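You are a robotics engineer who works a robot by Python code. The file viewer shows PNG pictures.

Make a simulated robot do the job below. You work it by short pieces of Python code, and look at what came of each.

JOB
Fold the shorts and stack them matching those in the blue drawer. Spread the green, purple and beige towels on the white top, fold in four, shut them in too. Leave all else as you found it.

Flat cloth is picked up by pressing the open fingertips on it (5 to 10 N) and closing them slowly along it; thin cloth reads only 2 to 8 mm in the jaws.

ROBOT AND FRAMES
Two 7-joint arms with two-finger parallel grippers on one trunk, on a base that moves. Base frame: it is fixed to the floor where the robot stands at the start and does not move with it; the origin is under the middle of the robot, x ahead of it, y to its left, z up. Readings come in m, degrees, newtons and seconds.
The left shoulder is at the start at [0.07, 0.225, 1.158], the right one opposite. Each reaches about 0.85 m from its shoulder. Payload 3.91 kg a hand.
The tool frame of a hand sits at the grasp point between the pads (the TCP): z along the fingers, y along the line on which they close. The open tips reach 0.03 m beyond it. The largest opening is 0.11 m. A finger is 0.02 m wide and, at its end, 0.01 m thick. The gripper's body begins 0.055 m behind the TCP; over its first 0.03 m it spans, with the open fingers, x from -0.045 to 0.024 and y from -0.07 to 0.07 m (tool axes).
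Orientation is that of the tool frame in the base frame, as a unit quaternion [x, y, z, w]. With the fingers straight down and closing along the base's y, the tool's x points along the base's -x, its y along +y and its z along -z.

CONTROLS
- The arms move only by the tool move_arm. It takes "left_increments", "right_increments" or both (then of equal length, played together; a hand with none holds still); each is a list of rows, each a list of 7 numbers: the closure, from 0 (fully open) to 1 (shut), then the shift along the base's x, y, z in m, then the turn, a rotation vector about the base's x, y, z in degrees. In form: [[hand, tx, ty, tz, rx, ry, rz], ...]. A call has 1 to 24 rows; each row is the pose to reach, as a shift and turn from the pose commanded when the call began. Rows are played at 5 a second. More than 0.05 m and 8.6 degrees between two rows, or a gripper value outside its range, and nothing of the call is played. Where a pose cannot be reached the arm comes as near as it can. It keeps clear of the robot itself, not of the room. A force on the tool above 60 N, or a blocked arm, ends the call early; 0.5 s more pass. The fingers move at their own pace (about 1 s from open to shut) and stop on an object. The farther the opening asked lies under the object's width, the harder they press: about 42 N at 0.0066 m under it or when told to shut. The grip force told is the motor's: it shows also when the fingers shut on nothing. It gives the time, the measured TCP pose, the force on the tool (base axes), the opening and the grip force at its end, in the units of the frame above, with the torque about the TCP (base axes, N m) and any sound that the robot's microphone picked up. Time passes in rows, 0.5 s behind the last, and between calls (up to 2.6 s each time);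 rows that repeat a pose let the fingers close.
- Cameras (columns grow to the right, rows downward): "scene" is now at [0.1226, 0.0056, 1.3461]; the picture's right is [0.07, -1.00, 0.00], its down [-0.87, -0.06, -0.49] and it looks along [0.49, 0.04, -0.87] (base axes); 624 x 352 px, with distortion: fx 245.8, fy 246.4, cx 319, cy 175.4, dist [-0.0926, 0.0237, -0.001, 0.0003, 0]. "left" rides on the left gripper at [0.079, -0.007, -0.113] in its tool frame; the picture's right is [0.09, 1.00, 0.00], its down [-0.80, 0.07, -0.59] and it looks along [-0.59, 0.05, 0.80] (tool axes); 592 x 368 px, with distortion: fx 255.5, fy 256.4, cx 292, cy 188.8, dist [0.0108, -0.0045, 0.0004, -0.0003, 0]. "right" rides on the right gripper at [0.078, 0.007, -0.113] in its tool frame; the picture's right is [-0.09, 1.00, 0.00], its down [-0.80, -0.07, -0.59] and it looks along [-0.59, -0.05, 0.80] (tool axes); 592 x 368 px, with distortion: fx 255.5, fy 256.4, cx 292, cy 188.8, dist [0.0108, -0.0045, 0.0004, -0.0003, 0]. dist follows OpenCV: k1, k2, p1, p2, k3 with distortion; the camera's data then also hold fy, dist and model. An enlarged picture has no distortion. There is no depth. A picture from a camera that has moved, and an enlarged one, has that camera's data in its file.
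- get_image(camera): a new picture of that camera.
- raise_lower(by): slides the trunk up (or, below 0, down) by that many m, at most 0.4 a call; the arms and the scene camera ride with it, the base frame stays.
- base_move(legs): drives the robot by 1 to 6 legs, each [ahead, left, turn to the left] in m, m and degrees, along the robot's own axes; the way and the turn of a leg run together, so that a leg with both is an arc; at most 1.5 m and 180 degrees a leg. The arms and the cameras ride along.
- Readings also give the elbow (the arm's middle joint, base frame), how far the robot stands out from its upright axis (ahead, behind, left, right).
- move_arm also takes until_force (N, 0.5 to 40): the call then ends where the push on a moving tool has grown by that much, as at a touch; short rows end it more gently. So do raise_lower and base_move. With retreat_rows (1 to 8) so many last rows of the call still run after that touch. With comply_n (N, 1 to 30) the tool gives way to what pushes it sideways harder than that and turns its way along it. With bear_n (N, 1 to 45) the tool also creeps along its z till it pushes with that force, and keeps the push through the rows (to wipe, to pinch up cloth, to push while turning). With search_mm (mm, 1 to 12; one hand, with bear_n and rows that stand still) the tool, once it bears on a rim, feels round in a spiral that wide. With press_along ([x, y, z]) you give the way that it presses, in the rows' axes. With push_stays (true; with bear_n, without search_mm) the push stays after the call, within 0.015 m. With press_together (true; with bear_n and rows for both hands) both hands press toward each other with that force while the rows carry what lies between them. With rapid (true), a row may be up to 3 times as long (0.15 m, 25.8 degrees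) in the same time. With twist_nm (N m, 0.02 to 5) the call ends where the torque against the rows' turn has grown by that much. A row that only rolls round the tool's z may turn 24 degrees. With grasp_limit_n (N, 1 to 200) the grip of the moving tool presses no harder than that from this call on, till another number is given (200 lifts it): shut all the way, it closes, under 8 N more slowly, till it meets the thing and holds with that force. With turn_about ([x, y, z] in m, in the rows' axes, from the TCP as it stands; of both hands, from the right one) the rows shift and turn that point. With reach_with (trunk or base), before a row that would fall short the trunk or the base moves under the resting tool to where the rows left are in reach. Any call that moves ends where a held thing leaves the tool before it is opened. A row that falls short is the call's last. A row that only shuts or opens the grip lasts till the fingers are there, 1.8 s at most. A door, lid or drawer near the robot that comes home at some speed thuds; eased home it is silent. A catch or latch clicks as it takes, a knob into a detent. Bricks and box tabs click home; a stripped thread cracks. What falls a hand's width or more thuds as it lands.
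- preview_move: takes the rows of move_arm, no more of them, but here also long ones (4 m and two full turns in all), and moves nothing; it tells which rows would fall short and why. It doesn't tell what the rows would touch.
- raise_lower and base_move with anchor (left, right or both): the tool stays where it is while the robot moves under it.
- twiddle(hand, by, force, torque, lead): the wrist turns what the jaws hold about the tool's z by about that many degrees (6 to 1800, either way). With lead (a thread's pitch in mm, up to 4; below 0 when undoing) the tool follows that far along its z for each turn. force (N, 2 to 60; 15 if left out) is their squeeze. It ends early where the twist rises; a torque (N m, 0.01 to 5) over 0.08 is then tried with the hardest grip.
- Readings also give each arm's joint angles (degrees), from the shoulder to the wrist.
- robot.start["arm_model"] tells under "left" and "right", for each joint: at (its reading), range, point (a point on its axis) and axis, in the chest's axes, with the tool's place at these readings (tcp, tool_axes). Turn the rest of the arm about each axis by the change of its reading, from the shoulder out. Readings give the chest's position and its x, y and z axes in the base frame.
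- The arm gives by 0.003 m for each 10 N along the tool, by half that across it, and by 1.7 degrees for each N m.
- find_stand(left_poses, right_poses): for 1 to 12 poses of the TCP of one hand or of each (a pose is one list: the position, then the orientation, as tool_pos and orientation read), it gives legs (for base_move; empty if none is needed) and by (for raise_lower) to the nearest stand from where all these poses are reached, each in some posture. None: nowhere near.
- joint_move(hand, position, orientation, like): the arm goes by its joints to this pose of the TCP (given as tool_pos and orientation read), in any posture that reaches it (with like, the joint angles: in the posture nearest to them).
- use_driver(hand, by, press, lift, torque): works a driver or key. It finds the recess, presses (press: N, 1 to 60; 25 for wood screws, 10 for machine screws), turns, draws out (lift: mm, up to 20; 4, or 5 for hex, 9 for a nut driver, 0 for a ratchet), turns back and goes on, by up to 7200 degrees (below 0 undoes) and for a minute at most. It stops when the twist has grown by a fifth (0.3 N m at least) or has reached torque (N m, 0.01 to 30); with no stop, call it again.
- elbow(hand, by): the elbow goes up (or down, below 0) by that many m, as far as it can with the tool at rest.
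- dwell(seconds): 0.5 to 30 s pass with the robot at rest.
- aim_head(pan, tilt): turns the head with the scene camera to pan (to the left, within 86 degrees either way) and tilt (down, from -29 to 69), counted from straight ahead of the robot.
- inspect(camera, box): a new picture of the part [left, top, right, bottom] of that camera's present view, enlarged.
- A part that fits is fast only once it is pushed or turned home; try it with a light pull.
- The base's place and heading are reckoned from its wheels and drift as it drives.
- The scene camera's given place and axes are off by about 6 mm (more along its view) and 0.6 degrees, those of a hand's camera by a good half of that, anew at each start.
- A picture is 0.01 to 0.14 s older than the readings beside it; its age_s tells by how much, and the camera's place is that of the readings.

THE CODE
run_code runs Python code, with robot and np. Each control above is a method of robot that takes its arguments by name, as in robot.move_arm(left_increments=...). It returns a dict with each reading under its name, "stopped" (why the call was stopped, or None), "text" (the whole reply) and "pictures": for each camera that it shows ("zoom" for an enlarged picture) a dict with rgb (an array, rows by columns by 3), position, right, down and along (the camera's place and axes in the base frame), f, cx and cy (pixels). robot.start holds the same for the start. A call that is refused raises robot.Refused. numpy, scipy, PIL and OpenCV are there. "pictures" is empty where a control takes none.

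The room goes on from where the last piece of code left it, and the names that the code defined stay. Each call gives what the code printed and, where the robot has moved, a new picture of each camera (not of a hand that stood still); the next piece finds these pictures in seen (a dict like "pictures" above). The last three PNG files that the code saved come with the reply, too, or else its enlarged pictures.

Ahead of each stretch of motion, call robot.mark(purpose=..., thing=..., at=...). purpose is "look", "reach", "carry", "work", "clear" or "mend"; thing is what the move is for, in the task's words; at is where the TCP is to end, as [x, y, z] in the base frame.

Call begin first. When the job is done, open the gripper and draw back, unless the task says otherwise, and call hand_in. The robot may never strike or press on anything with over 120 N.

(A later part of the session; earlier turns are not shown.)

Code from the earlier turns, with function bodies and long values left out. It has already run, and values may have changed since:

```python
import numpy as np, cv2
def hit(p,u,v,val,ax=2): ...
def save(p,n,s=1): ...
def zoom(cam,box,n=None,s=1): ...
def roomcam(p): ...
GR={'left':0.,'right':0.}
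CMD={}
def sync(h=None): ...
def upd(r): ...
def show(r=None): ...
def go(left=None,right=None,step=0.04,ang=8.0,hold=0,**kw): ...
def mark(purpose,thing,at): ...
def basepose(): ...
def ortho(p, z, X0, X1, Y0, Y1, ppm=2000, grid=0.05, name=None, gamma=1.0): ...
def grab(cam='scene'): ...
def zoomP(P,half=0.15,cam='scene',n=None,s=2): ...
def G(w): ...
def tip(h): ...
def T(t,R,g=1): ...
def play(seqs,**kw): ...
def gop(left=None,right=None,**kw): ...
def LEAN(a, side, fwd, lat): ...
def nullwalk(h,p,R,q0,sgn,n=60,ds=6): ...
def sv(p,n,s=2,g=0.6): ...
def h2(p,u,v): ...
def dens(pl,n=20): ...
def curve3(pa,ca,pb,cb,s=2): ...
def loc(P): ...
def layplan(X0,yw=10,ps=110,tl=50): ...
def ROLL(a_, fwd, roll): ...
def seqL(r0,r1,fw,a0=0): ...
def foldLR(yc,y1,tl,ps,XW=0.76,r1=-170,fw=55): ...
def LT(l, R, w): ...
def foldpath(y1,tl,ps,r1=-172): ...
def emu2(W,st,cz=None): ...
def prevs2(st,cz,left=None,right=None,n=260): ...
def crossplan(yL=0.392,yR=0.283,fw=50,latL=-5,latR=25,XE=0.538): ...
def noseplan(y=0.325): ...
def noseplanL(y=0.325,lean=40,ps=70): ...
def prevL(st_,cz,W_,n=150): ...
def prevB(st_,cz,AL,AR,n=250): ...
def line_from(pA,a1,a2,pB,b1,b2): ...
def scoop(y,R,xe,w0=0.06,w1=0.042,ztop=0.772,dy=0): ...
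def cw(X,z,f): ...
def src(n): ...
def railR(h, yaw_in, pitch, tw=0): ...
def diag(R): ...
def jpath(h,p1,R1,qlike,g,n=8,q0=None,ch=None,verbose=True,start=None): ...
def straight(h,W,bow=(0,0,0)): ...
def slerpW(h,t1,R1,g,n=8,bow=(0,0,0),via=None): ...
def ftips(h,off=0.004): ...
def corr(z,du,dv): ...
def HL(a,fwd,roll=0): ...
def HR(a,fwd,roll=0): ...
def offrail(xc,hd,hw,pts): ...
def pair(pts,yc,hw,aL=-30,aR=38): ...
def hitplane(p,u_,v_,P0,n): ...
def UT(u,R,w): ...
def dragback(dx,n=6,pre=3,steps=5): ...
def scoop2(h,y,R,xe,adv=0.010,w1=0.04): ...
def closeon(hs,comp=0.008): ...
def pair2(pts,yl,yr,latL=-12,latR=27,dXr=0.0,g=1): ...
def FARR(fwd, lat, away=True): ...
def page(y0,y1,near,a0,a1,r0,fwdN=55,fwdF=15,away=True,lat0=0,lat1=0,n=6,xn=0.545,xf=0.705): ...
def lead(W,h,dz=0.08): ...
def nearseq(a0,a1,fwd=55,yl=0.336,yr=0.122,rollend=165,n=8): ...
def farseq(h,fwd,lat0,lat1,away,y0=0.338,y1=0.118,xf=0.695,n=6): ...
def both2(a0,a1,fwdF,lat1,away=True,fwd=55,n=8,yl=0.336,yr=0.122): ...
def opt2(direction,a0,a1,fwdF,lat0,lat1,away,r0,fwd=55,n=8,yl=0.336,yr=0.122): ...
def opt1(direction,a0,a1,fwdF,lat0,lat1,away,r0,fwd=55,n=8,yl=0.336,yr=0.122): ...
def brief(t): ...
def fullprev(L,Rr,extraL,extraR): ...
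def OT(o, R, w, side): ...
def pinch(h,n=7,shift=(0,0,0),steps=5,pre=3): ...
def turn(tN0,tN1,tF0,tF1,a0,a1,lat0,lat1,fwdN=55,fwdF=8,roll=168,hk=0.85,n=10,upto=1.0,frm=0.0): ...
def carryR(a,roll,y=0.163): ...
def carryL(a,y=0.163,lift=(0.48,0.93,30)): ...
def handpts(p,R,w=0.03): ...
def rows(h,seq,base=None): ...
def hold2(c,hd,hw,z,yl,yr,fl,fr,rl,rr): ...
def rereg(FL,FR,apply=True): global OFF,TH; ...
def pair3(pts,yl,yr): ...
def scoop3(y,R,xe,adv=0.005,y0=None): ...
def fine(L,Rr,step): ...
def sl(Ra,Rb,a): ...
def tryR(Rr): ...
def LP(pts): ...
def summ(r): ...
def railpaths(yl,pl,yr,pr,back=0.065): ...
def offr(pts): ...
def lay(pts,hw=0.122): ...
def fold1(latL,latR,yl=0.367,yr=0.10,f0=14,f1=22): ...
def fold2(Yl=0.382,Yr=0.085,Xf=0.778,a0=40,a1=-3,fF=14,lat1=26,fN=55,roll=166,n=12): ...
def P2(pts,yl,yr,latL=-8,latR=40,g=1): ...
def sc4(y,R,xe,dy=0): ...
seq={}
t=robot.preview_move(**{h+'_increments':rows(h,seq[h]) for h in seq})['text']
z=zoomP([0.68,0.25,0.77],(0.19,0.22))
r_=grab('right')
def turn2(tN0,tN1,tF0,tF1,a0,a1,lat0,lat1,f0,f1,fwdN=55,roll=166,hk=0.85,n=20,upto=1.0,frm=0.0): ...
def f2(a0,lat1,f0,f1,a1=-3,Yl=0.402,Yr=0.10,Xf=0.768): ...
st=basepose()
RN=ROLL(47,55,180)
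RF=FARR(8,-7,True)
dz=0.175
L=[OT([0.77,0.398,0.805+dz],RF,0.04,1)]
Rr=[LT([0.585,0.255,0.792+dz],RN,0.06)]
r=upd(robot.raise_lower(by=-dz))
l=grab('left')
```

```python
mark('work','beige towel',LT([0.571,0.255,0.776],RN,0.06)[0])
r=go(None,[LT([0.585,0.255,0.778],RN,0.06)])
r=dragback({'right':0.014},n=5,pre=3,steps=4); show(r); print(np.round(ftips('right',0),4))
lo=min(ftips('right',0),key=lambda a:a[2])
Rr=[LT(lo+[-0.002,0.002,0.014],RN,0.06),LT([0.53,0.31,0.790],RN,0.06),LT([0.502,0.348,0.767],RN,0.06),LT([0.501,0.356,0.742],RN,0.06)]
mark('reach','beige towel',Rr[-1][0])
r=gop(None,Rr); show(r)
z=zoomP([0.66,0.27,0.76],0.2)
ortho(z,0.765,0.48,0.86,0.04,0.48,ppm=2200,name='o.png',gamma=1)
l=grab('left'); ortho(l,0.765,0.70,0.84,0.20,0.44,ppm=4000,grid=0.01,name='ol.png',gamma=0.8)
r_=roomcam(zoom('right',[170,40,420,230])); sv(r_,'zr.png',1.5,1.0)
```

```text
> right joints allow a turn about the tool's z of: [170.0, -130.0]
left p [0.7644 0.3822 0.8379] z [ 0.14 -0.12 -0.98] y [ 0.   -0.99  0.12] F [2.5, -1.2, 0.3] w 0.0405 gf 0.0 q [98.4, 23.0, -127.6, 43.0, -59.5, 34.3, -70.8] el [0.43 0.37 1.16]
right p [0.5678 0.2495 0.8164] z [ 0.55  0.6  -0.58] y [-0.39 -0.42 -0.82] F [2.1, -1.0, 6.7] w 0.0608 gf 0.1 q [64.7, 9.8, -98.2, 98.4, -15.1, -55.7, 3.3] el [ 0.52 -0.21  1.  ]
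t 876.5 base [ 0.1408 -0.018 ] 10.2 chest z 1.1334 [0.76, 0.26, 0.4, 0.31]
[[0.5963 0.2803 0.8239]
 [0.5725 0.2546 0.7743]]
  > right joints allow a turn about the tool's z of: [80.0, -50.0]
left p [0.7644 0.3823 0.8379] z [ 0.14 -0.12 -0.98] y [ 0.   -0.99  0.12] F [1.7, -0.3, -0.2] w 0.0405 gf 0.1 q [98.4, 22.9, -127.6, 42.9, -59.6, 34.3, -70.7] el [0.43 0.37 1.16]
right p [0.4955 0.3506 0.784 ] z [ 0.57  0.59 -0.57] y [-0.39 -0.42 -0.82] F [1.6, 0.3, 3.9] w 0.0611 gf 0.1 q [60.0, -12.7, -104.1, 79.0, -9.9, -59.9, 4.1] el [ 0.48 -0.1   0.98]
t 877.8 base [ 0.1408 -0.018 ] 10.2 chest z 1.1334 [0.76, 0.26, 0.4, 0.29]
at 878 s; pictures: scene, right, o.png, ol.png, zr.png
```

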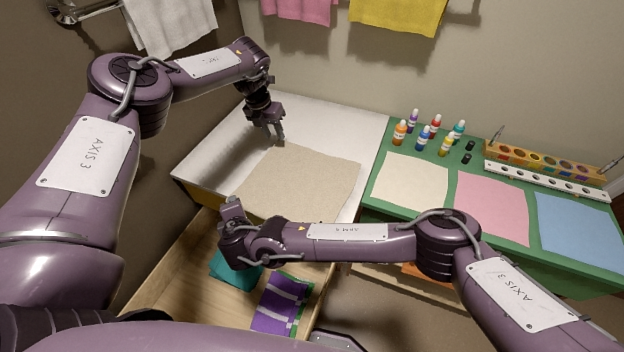

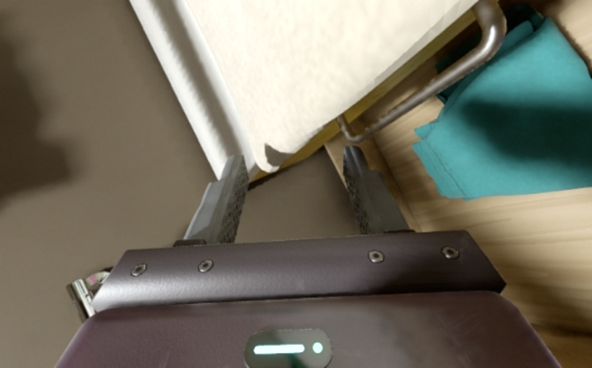

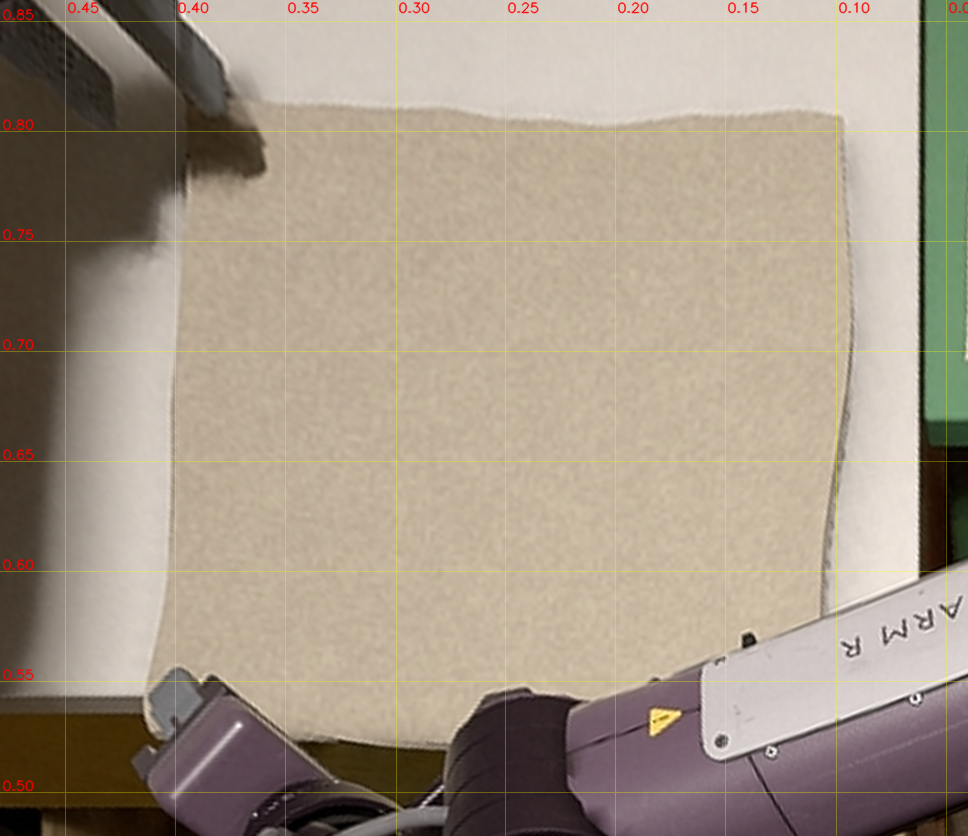

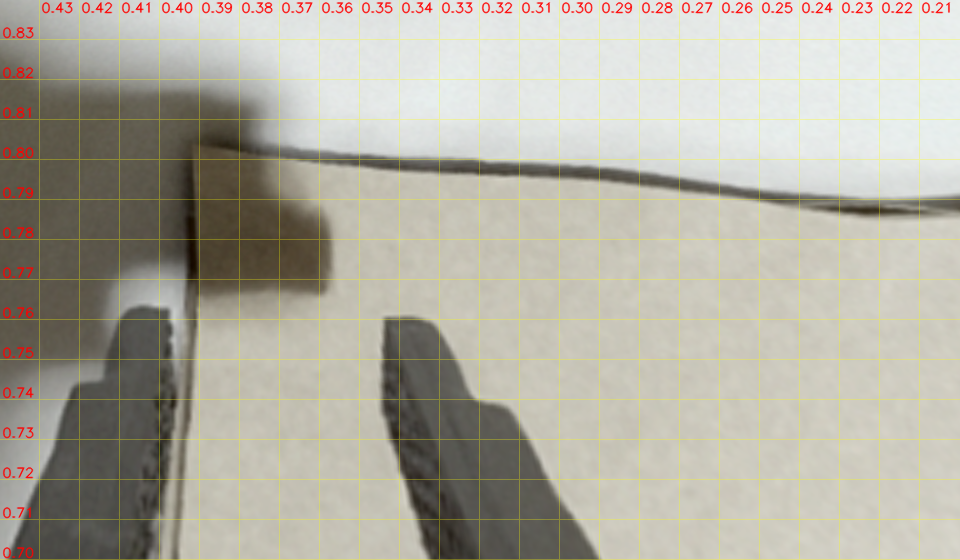

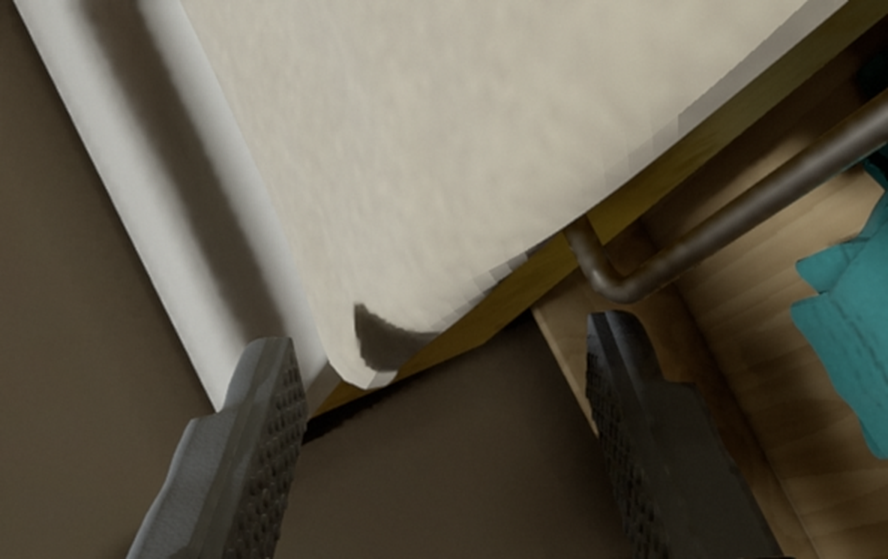

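```python
ye=0.388
Rr=[LT([0.521,ye-0.010,0.736],RN,0.06),LT([0.5285,ye,0.748],RN,0.052),LT([0.5295,ye,0.772],RN,0.042),LT([0.537,ye+0.003,0.776],RN,0.038)]
L=[OT([0.768,0.399,0.793],RF,0.043,1),OT([0.767,0.399,0.782],RF,0.043,1),OT([0.767,0.399,0.770],RF,0.043,1),OT([0.767,0.399,0.7645],RF,0.043,1)]
print(fine(L,Rr,0.012))
mark('reach','beige towel',Rr[-1][0])
r=gop(L,Rr,step=0.012); show(r)
zl=roomcam(zoom('left',[200,60,400,215])); sv(zl,'zl.png',1.4,0.6)
zr=roomcam(zoom('right',[200,70,400,225])); sv(zr,'zr.png',1.4,0.9)
zoomP([0.54,0.38,0.77],0.06,n='z.png',s=1.3);
```

```text
(6, 'every row is in reach')
  > left joints allow a turn about the tool's z of: [120.0, -280.0]
  > right joints allow a turn about the tool's z of: [40.0, -30.0]
left p [0.7631 0.3811 0.7957] z [ 0.14 -0.12 -0.98] y [-0.   -0.99  0.12] F [2.1, -0.5, 0.4] w 0.0426 gf 0.2 q [93.4, 22.1, -127.3, 40.6, -55.7, 33.1, -70.2] el [0.44 0.36 1.14]
right p [0.5273 0.3806 0.8079] z [ 0.56  0.6  -0.58] y [-0.39 -0.42 -0.82] F [1.1, -0.2, 2.6] w 0.0381 gf 0.1 q [60.5, -16.3, -97.6, 71.0, -14.3, -55.3, 1.9] el [ 0.48 -0.08  0.99]
t 879.8 base [ 0.1408 -0.018 ] 10.2 chest z 1.1333 [0.76, 0.26, 0.4, 0.29]
at 880 s; pictures: scene, right, left, zl.png, zr.png, z.png
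```

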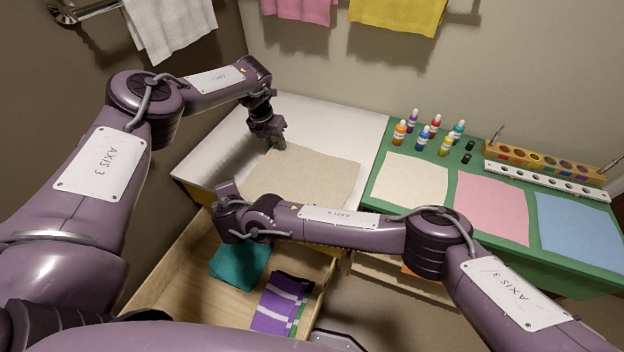

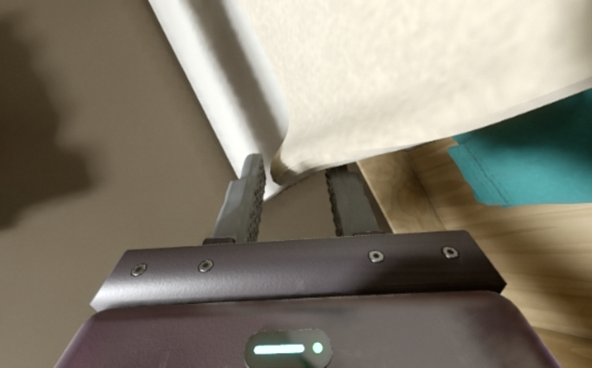

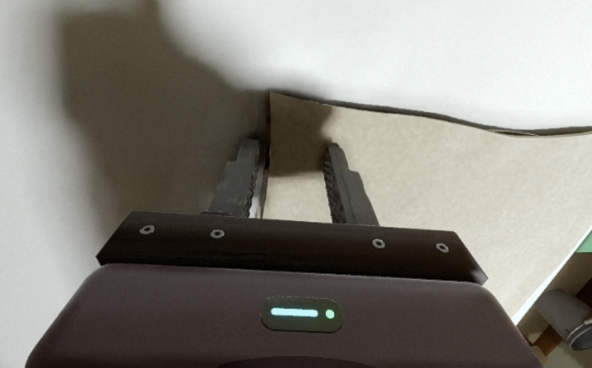

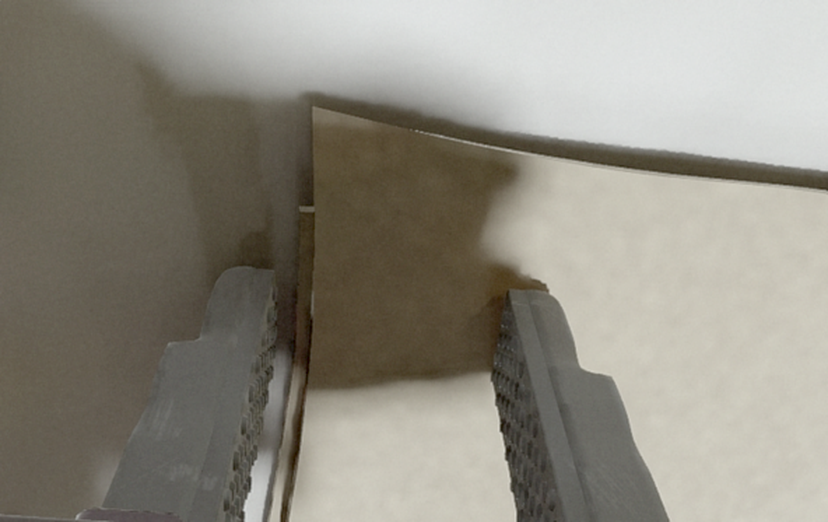

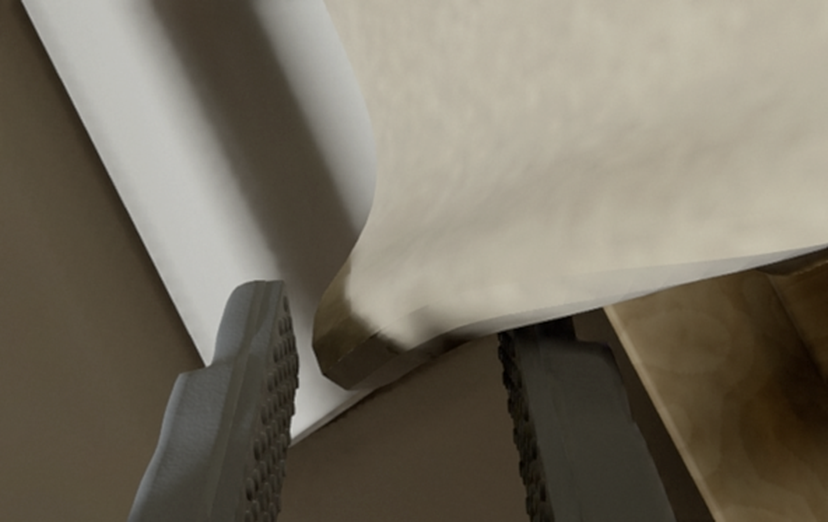

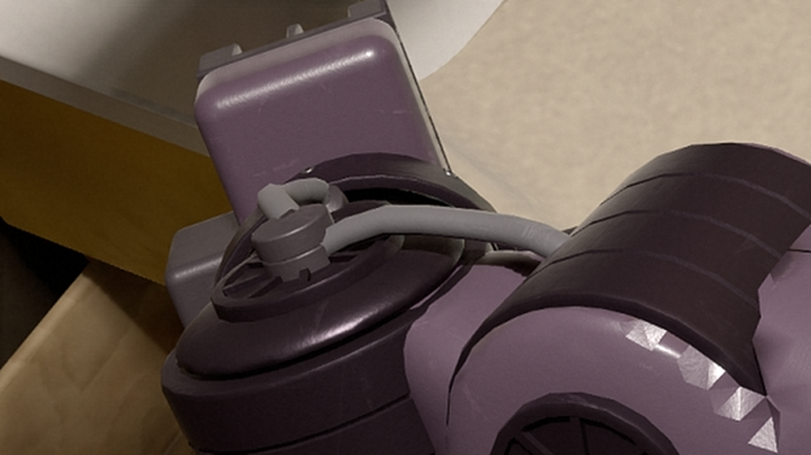

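```python
mark('work','beige towel',CMD['right'][0])
r=closeon(['right'],0.008)
p,R=CMD['left']
seq=[(p,R,GR['left'])]*3+[(p+np.array([0,-d,0]),R,G(w)) for d,w in((0.002,0.036),(0.006,0.029),(0.010,0.022),(0.012,0.018))]+[(p+np.array([0,-0.012,0]),R,G(0.018))]+[(p+np.array([0,-0.012,0]),R,1.0)]*3
r=play({'left':seq},bear_n=7,press_along=[0,0,-1]); show(r)
print(tip('left'),tip('right'))
zl=roomcam(zoom('left',[220,70,380,215])); sv(zl,'zl.png',1.3,0.55)
zr=roomcam(zoom('right',[220,90,380,225])); sv(zr,'zr.png',1.3,0.8)
z=zoomP([0.66,0.27,0.76],0.2)
ortho(z,0.765,0.48,0.86,0.04,0.48,ppm=2200,name='o.png',gamma=1);
```

```text
> left joints allow a turn about the tool's z of: [120.0, -280.0]
left p [0.7638 0.3677 0.7955] z [ 0.14 -0.13 -0.98] y [-0.01 -0.99  0.13] F [1.2, -1.6, 7.1] w 0.0078 gf 16.6 q [93.4, 22.0, -126.2, 42.2, -55.7, 31.7, -69.3] el [0.44 0.36 1.14]
right p [0.524  0.3774 0.8021] z [ 0.56  0.59 -0.58] y [-0.39 -0.42 -0.82] F [1.9, -0.1, 3.5] w 0.0058 gf 6.5 q [60.2, -16.2, -98.5, 71.2, -13.7, -55.5, 1.9] el [ 0.47 -0.08  0.99]
t 893.4 base [ 0.1408 -0.018 ] 10.2 chest z 1.1334 [0.76, 0.26, 0.4, 0.29]
[0.768  0.3639 0.766 ] [0.5413 0.3956 0.785 ]
at 893 s; pictures: scene, right, left, zl.png, zr.png, o.png
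```

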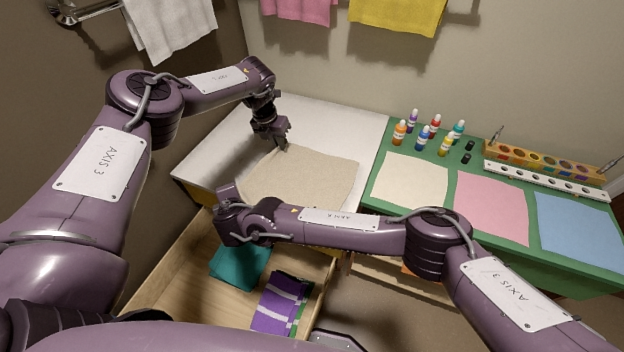

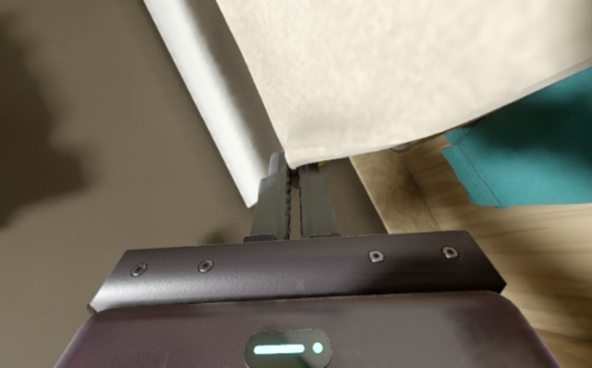

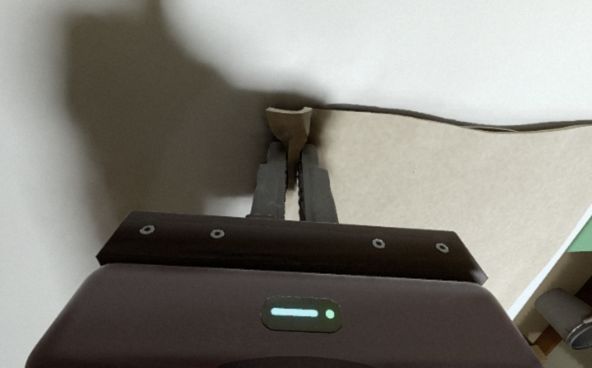

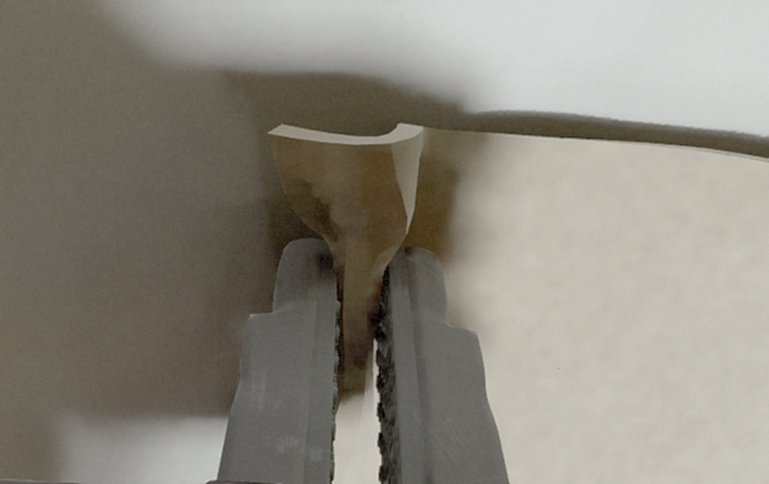

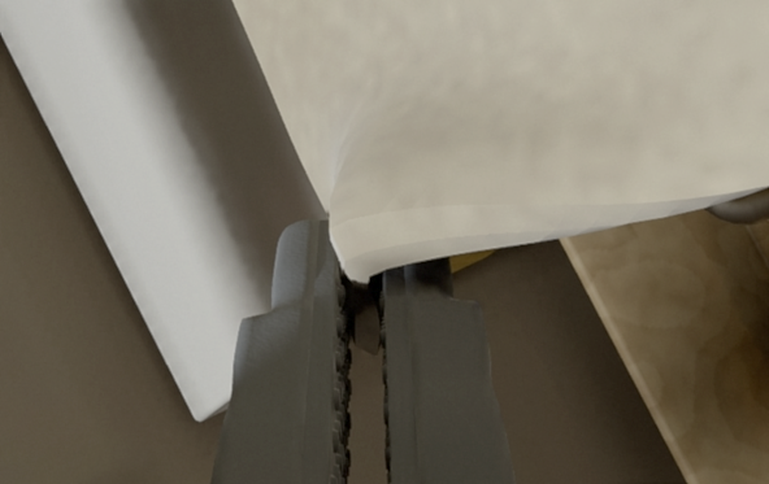

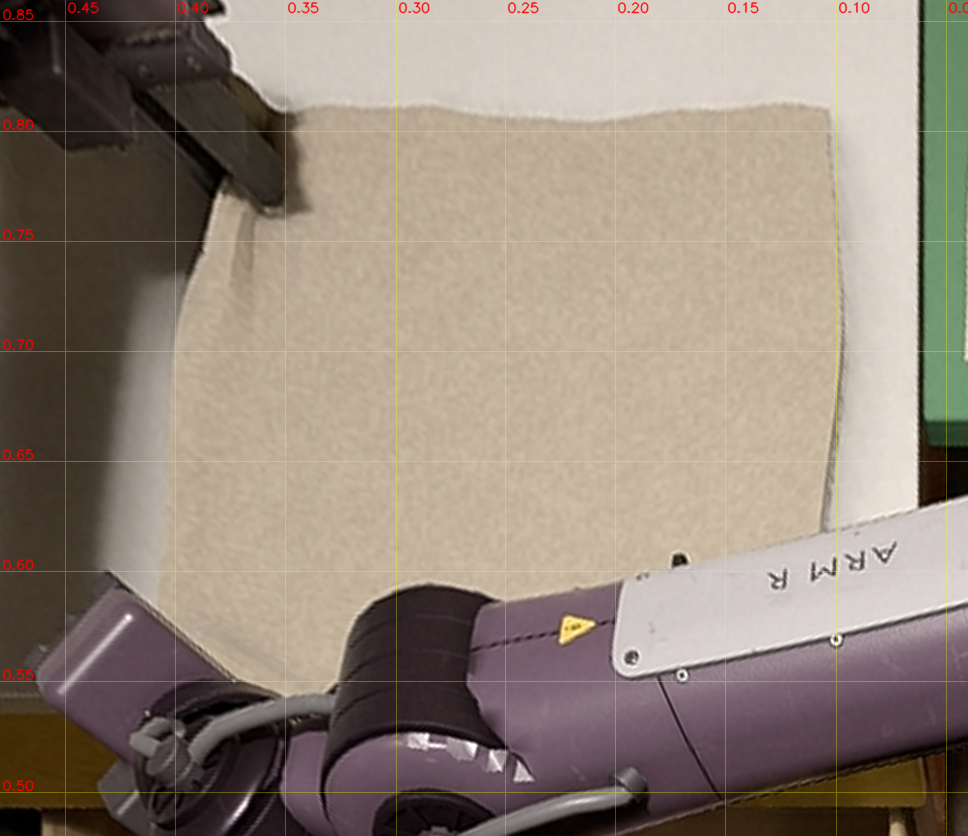

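```python
tN0=tip('right'); tF0=tip('left')
tN1=[0.541,0.117,0.785]; tF1=[0.763,0.141,0.782]
F,N=turn2(tN0,tN1,tF0,tF1,47,-3,-7,23,8,16,n=20)
F=[(p_-np.array([0.007*np.sqrt(max(0,np.sin(np.pi*(i+1)/20))),0,0]),R_,g_) for i,(p_,R_,g_) in enumerate(F)]
print(fine(F,N,0.025))
mark('work','beige towel',N[-1][0])
r=gop(F[:7],N[:7],step=0.025); show(r)
l=grab('left'); r_=grab('right'); save(np.vstack([(255*(l['rgb']/255.)**0.7).astype(np.uint8),r_['rgb']]),'h.png',1.5)
z=zoomP([0.66,0.30,0.82],0.18,n='z.png',s=1.5)
```

```text
(25, 'every row is in reach')
  > left joints allow a turn about the tool's z of: [130.0, -240.0]
  > right joints allow a turn about the tool's z of: [90.0, -170.0]
left p [0.7544 0.3013 0.88  ] z [ 0.18  0.06 -0.98] y [ 0.   -1.   -0.06] F [1.2, -0.4, 0.1] w 0.0075 gf 14.8 q [106.0, 22.6, -121.2, 63.9, -66.0, 15.3, -56.8] el [0.43 0.36 1.2 ]
right p [0.5193 0.3069 0.9074] z [ 0.71  0.4  -0.58] y [-0.68  0.59 -0.43] F [2.1, 0.8, 3.1] w 0.0057 gf 5.9 q [52.5, -10.2, -87.4, 92.7, 12.0, -87.1, 31.8] el [ 0.47 -0.11  0.96]
t 896.3 base [ 0.1408 -0.018 ] 10.2 chest z 1.1333 [0.73, 0.26, 0.41, 0.29]
at 897 s; pictures: scene, right, left, h.png, z.png
```

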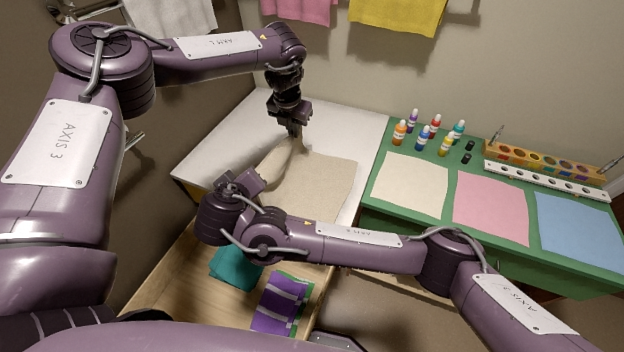

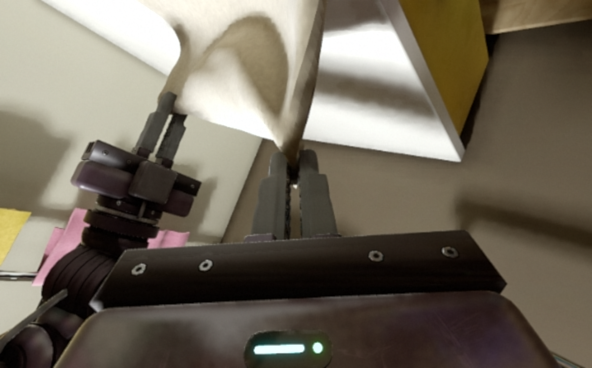

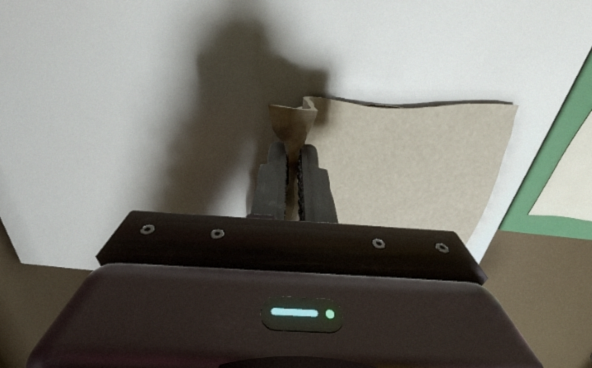

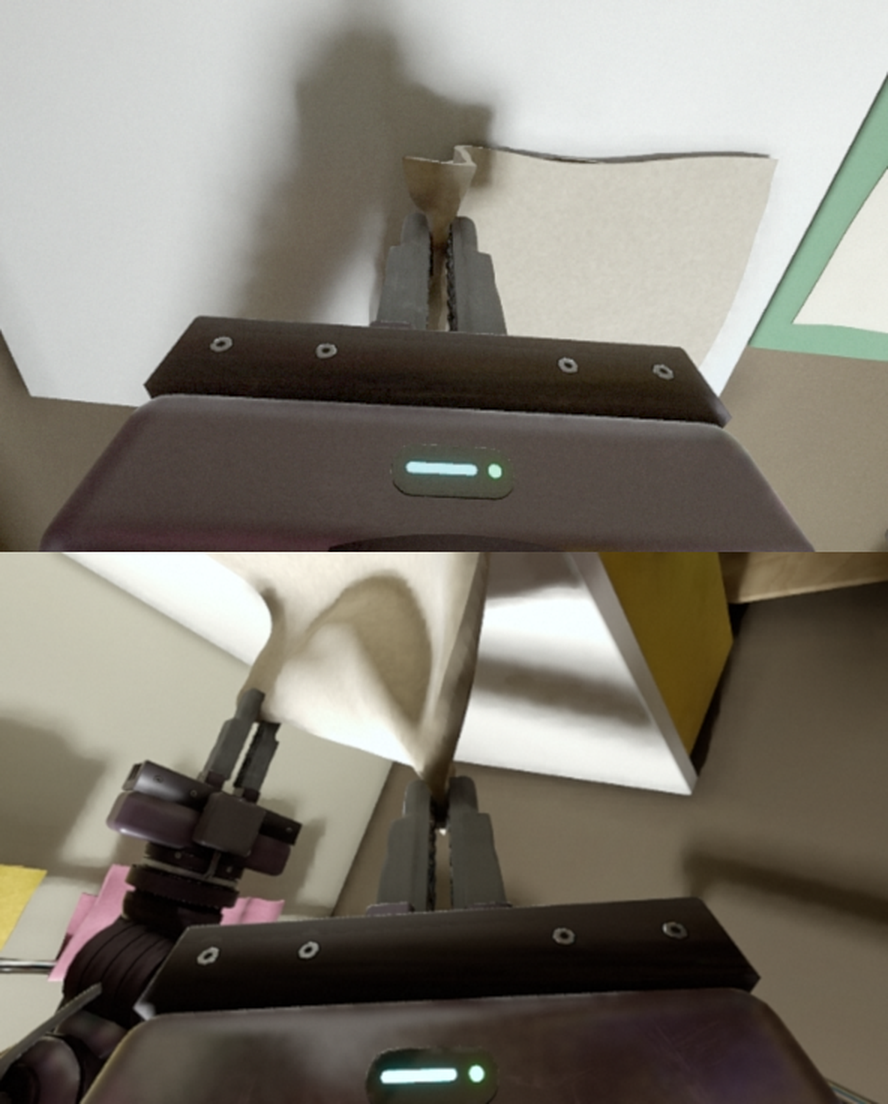

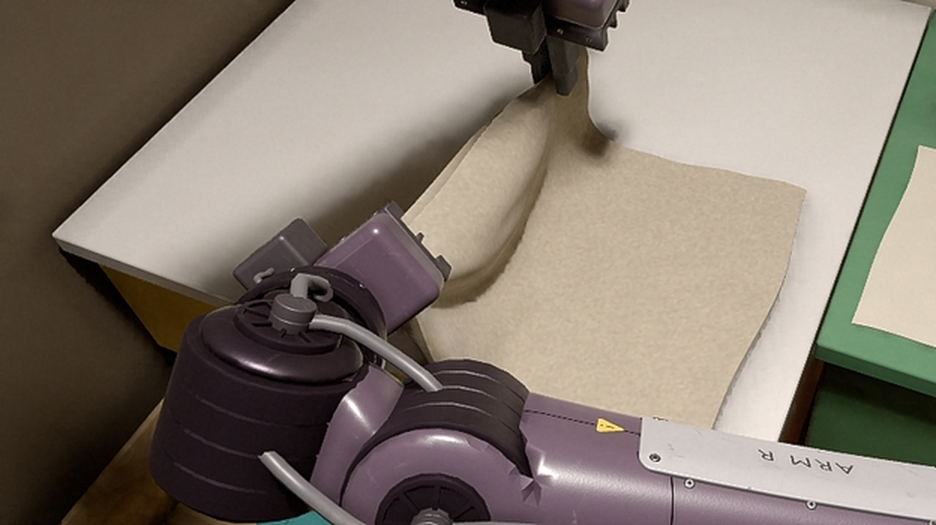

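```python
F,N=turn2(tN0,tN1,tF0,tF1,47,-3,-7,23,8,16,n=20)
F=[(p_-np.array([0.002,0,0]),R_,g_) for i,(p_,R_,g_) in enumerate(F)]
r=gop(F[7:17],N[7:17],step=0.025); show(r); print(tip('left'),tip('right'))
zl=roomcam(zoom('left',[160,60,420,225])); sv(zl,'zl.png',1.7,0.6)
zr=roomcam(zoom('right',[150,0,450,220])); sv(zr,'zr.png',1.6,0.8)
z=zoomP([0.66,0.19,0.79],0.17,n='z.png',s=1.7)
```

```text
> left joints allow a turn about the tool's z of: [150.0, -220.0]
  > right joints allow a turn about the tool's z of: [50.0, -110.0]
left p [0.7534 0.1452 0.8484] z [ 0.25  0.31 -0.92] y [ 0.01 -0.95 -0.32] F [-1.3, 0.3, 0.5] w 0.0073 gf 14.5 q [101.3, -3.1, -121.4, 58.9, -73.2, 2.9, -39.3] el [0.47 0.24 1.18]
right p [0.516  0.1303 0.8559] z [ 0.81  0.07 -0.58] y [0.4  0.66 0.64] F [3.7, 1.6, 2.4] w 0.0056 gf 6.1 q [72.4, 1.7, -118.0, 111.6, 48.0, -112.8, 126.4] el [ 0.53 -0.17  1.03]
t 900.5 base [ 0.1408 -0.018 ] 10.2 chest z 1.1333 [0.69, 0.26, 0.29, 0.29]
[0.7613 0.1531 0.8241] [0.541  0.1322 0.8388]
at 900 s; pictures: scene, right, left, zl.png, zr.png, z.png
```

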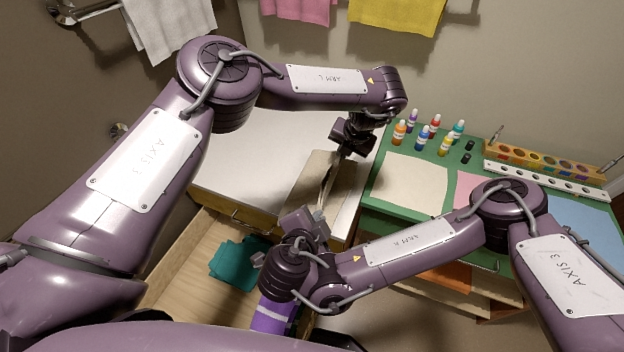

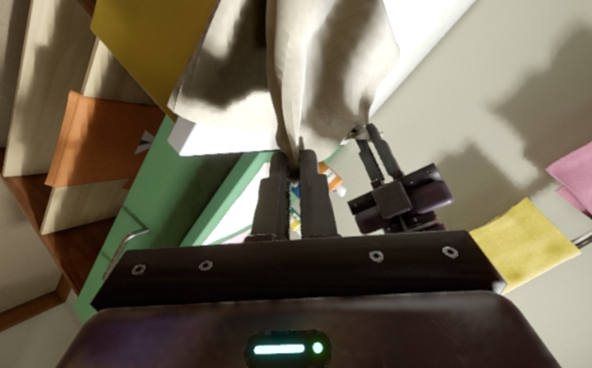

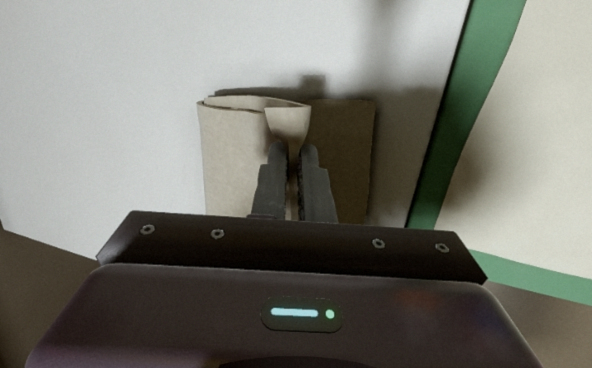

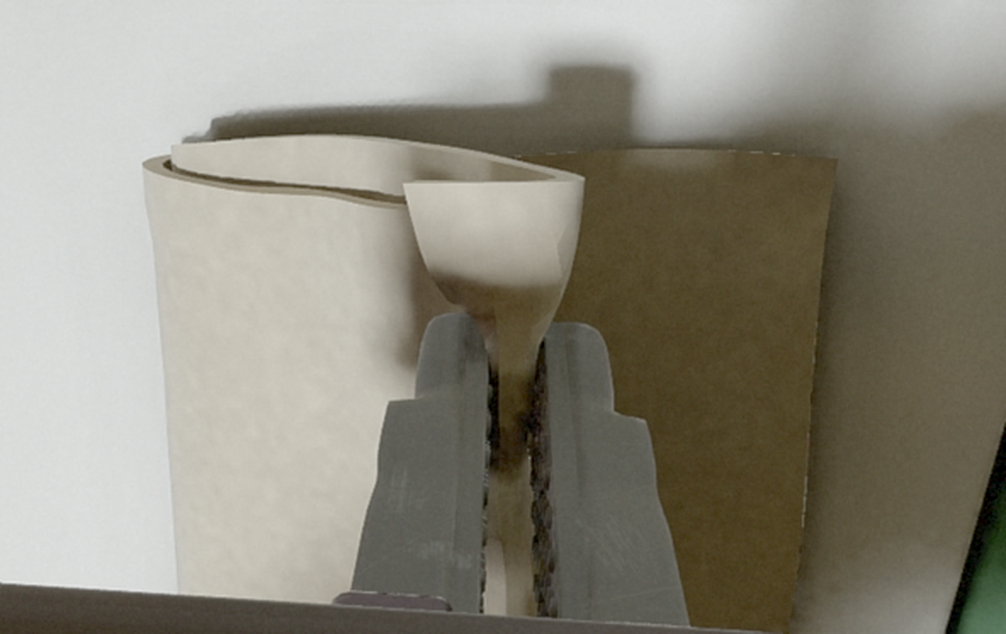

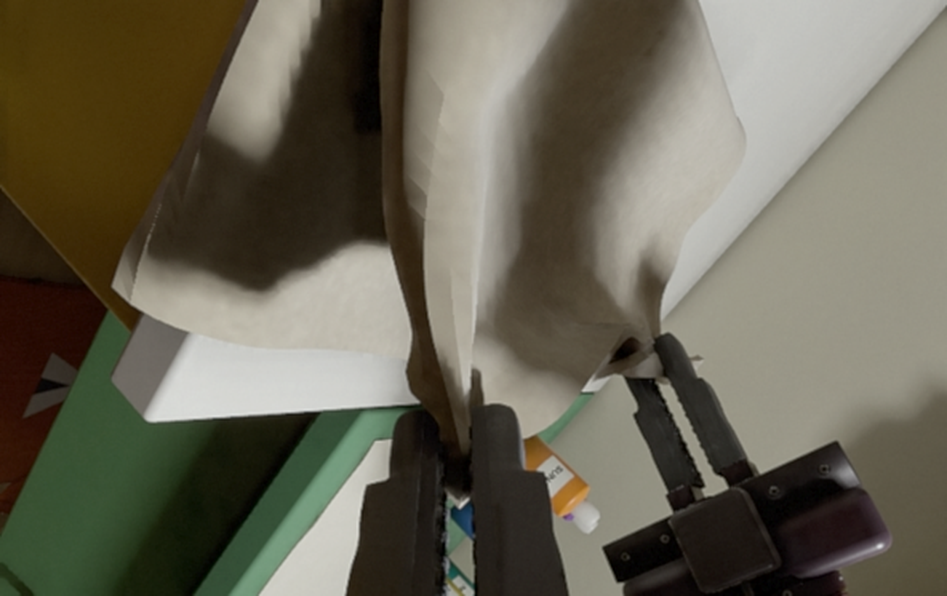

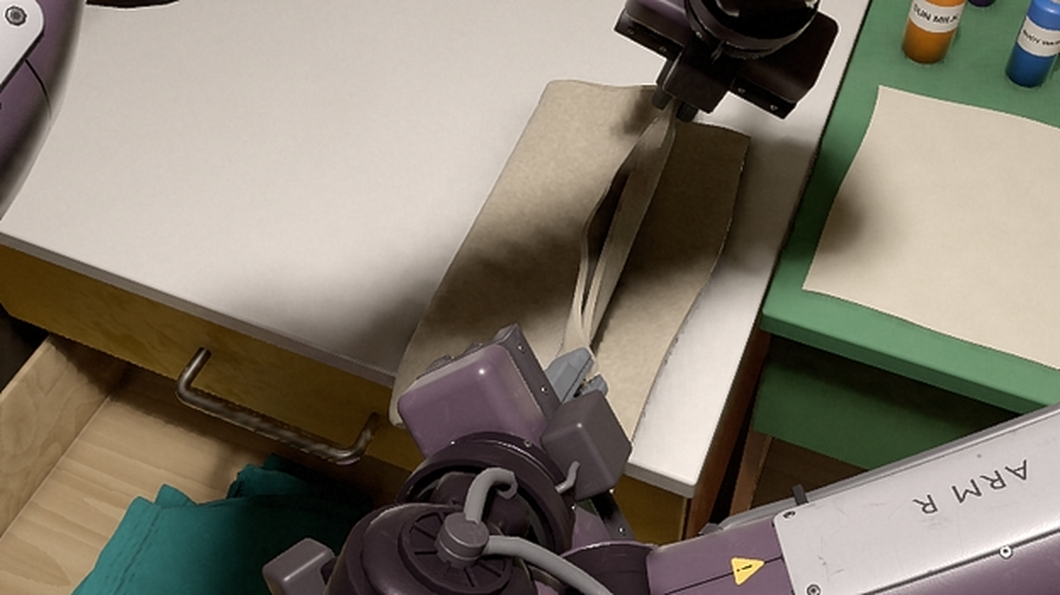

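```python
s=1.7
print('far corner',hit(zl,835/s,160/s,0.767).round(4),'edge',hit(zl,805/s,520/s,0.765).round(4),'scene',hit(z,750/s,137/s,0.767).round(4),hit(z,722/s,250/s,0.765).round(4),hit(z,640/s,420/s,0.765).round(4))
print('near corner (right cam)',hit(zr,112/1.6,290/1.6,0.762).round(4),hit(zr,130/1.6,305/1.6,0.768).round(4))
print('fold',hit(z,548/s,82/s,0.785).round(4),hit(z,392/s,420/s,0.775).round(4))
```

```text
far corner [0.7964 0.1098 0.767 ] edge [0.7232 0.101  0.765 ] scene [0.8075 0.1078 0.767 ] [0.7062 0.097  0.765 ] [0.5709 0.1046 0.765 ]
near corner (right cam) [0.5135 0.1037 0.762 ] [0.5142 0.1042 0.768 ]
fold [0.7882 0.2539 0.785 ] [0.5131 0.2338 0.775 ]
at 900 s; pictures: none, as the robot has not moved
```

```python
RF1=FARR(16,23,True)
N=[T([0.540,0.120,0.812],ROLL(1,55,333),1),T([0.539,0.114,0.787],ROLL(-2,55,344),1)]
F=[T([0.761,0.147,0.803],FARR(15.5,21,True),1),T([0.761,0.144,0.784],RF1,1)]
W=[T([0.761,0.143,0.784],RF1,G(0.015)),T([0.761,0.141,0.785],RF1,G(0.028)),T([0.761,0.141,0.785],RF1,G(0.028)),T([0.762,0.135,0.788],RF1,G(0.028)),T([0.763,0.118,0.800],RF1,G(0.03)),T([0.764,0.109,0.815],RF1,G(0.033)),T([0.765,0.106,0.835],RF1,G(0.035))]
t=fine(F+W[3:],N+[N[-1]]*4,0.015); print(t)
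if 'every' in t[1]:
    r=gop(F,N,step=0.015); show(r)
    l0=grab('left')
    mark('clear','beige towel',W[-1][0])
    r=play({'left':W}); show(r)
    l=grab('left'); save(np.vstack([l0['rgb'],l['rgb']]),'h.png',1.5)
    z=zoomP([0.66,0.18,0.78],0.17,n='z.png',s=1.7)
    ortho(z,0.772,0.48,0.84,0.04,0.30,ppm=2600,grid=0.02,name='o.png',gamma=0.9);
```

```text
(9, 'every row is in reach')
  > left joints allow a turn about the tool's z of: [140.0, -220.0]
  > right joints allow a turn about the tool's z of: [20.0, -150.0]
left p [0.752  0.1334 0.8073] z [ 0.28  0.38 -0.88] y [ 0.01 -0.92 -0.39] F [-1.0, -0.7, 1.0] w 0.0073 gf 14.4 q [96.1, -9.1, -125.3, 53.4, -72.4, -0.7, -37.9] el [0.47 0.21 1.15]
right p [0.5145 0.1145 0.804 ] z [ 0.82 -0.03 -0.58] y [0.56 0.26 0.78] F [2.9, 0.0, 2.7] w 0.0056 gf 5.3 q [69.6, -1.2, -124.7, 104.9, 51.8, -114.1, 155.2] el [ 0.52 -0.16  1.02]
t 901.8 base [ 0.1408 -0.018 ] 10.2 chest z 1.133 [0.68, 0.26, 0.29, 0.29]
  > left joints allow a turn about the tool's z of: [80.0, -210.0]
left p [0.7561 0.0953 0.858 ] z [ 0.27  0.38 -0.89] y [ 0.01 -0.92 -0.39] F [0.6, 0.4, -0.9] w 0.0353 gf 0.0 q [100.9, -15.2, -124.5, 49.1, -76.8, 5.7, -38.4] el [0.47 0.17 1.18]
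right p [0.5141 0.1148 0.8044] z [ 0.82 -0.03 -0.58] y [0.56 0.26 0.78] F [2.7, -1.5, 3.3] w 0.0056 gf 5.6 q [69.6, -1.3, -124.6, 105.0, 51.7, -114.3, 155.1] el [ 0.52 -0.16  1.02]
t 904.3 base [ 0.1408 -0.018 ] 10.2 chest z 1.1327 [0.68, 0.26, 0.29, 0.29]
at 904 s; pictures: scene, right, left, h.png, z.png, o.png
```

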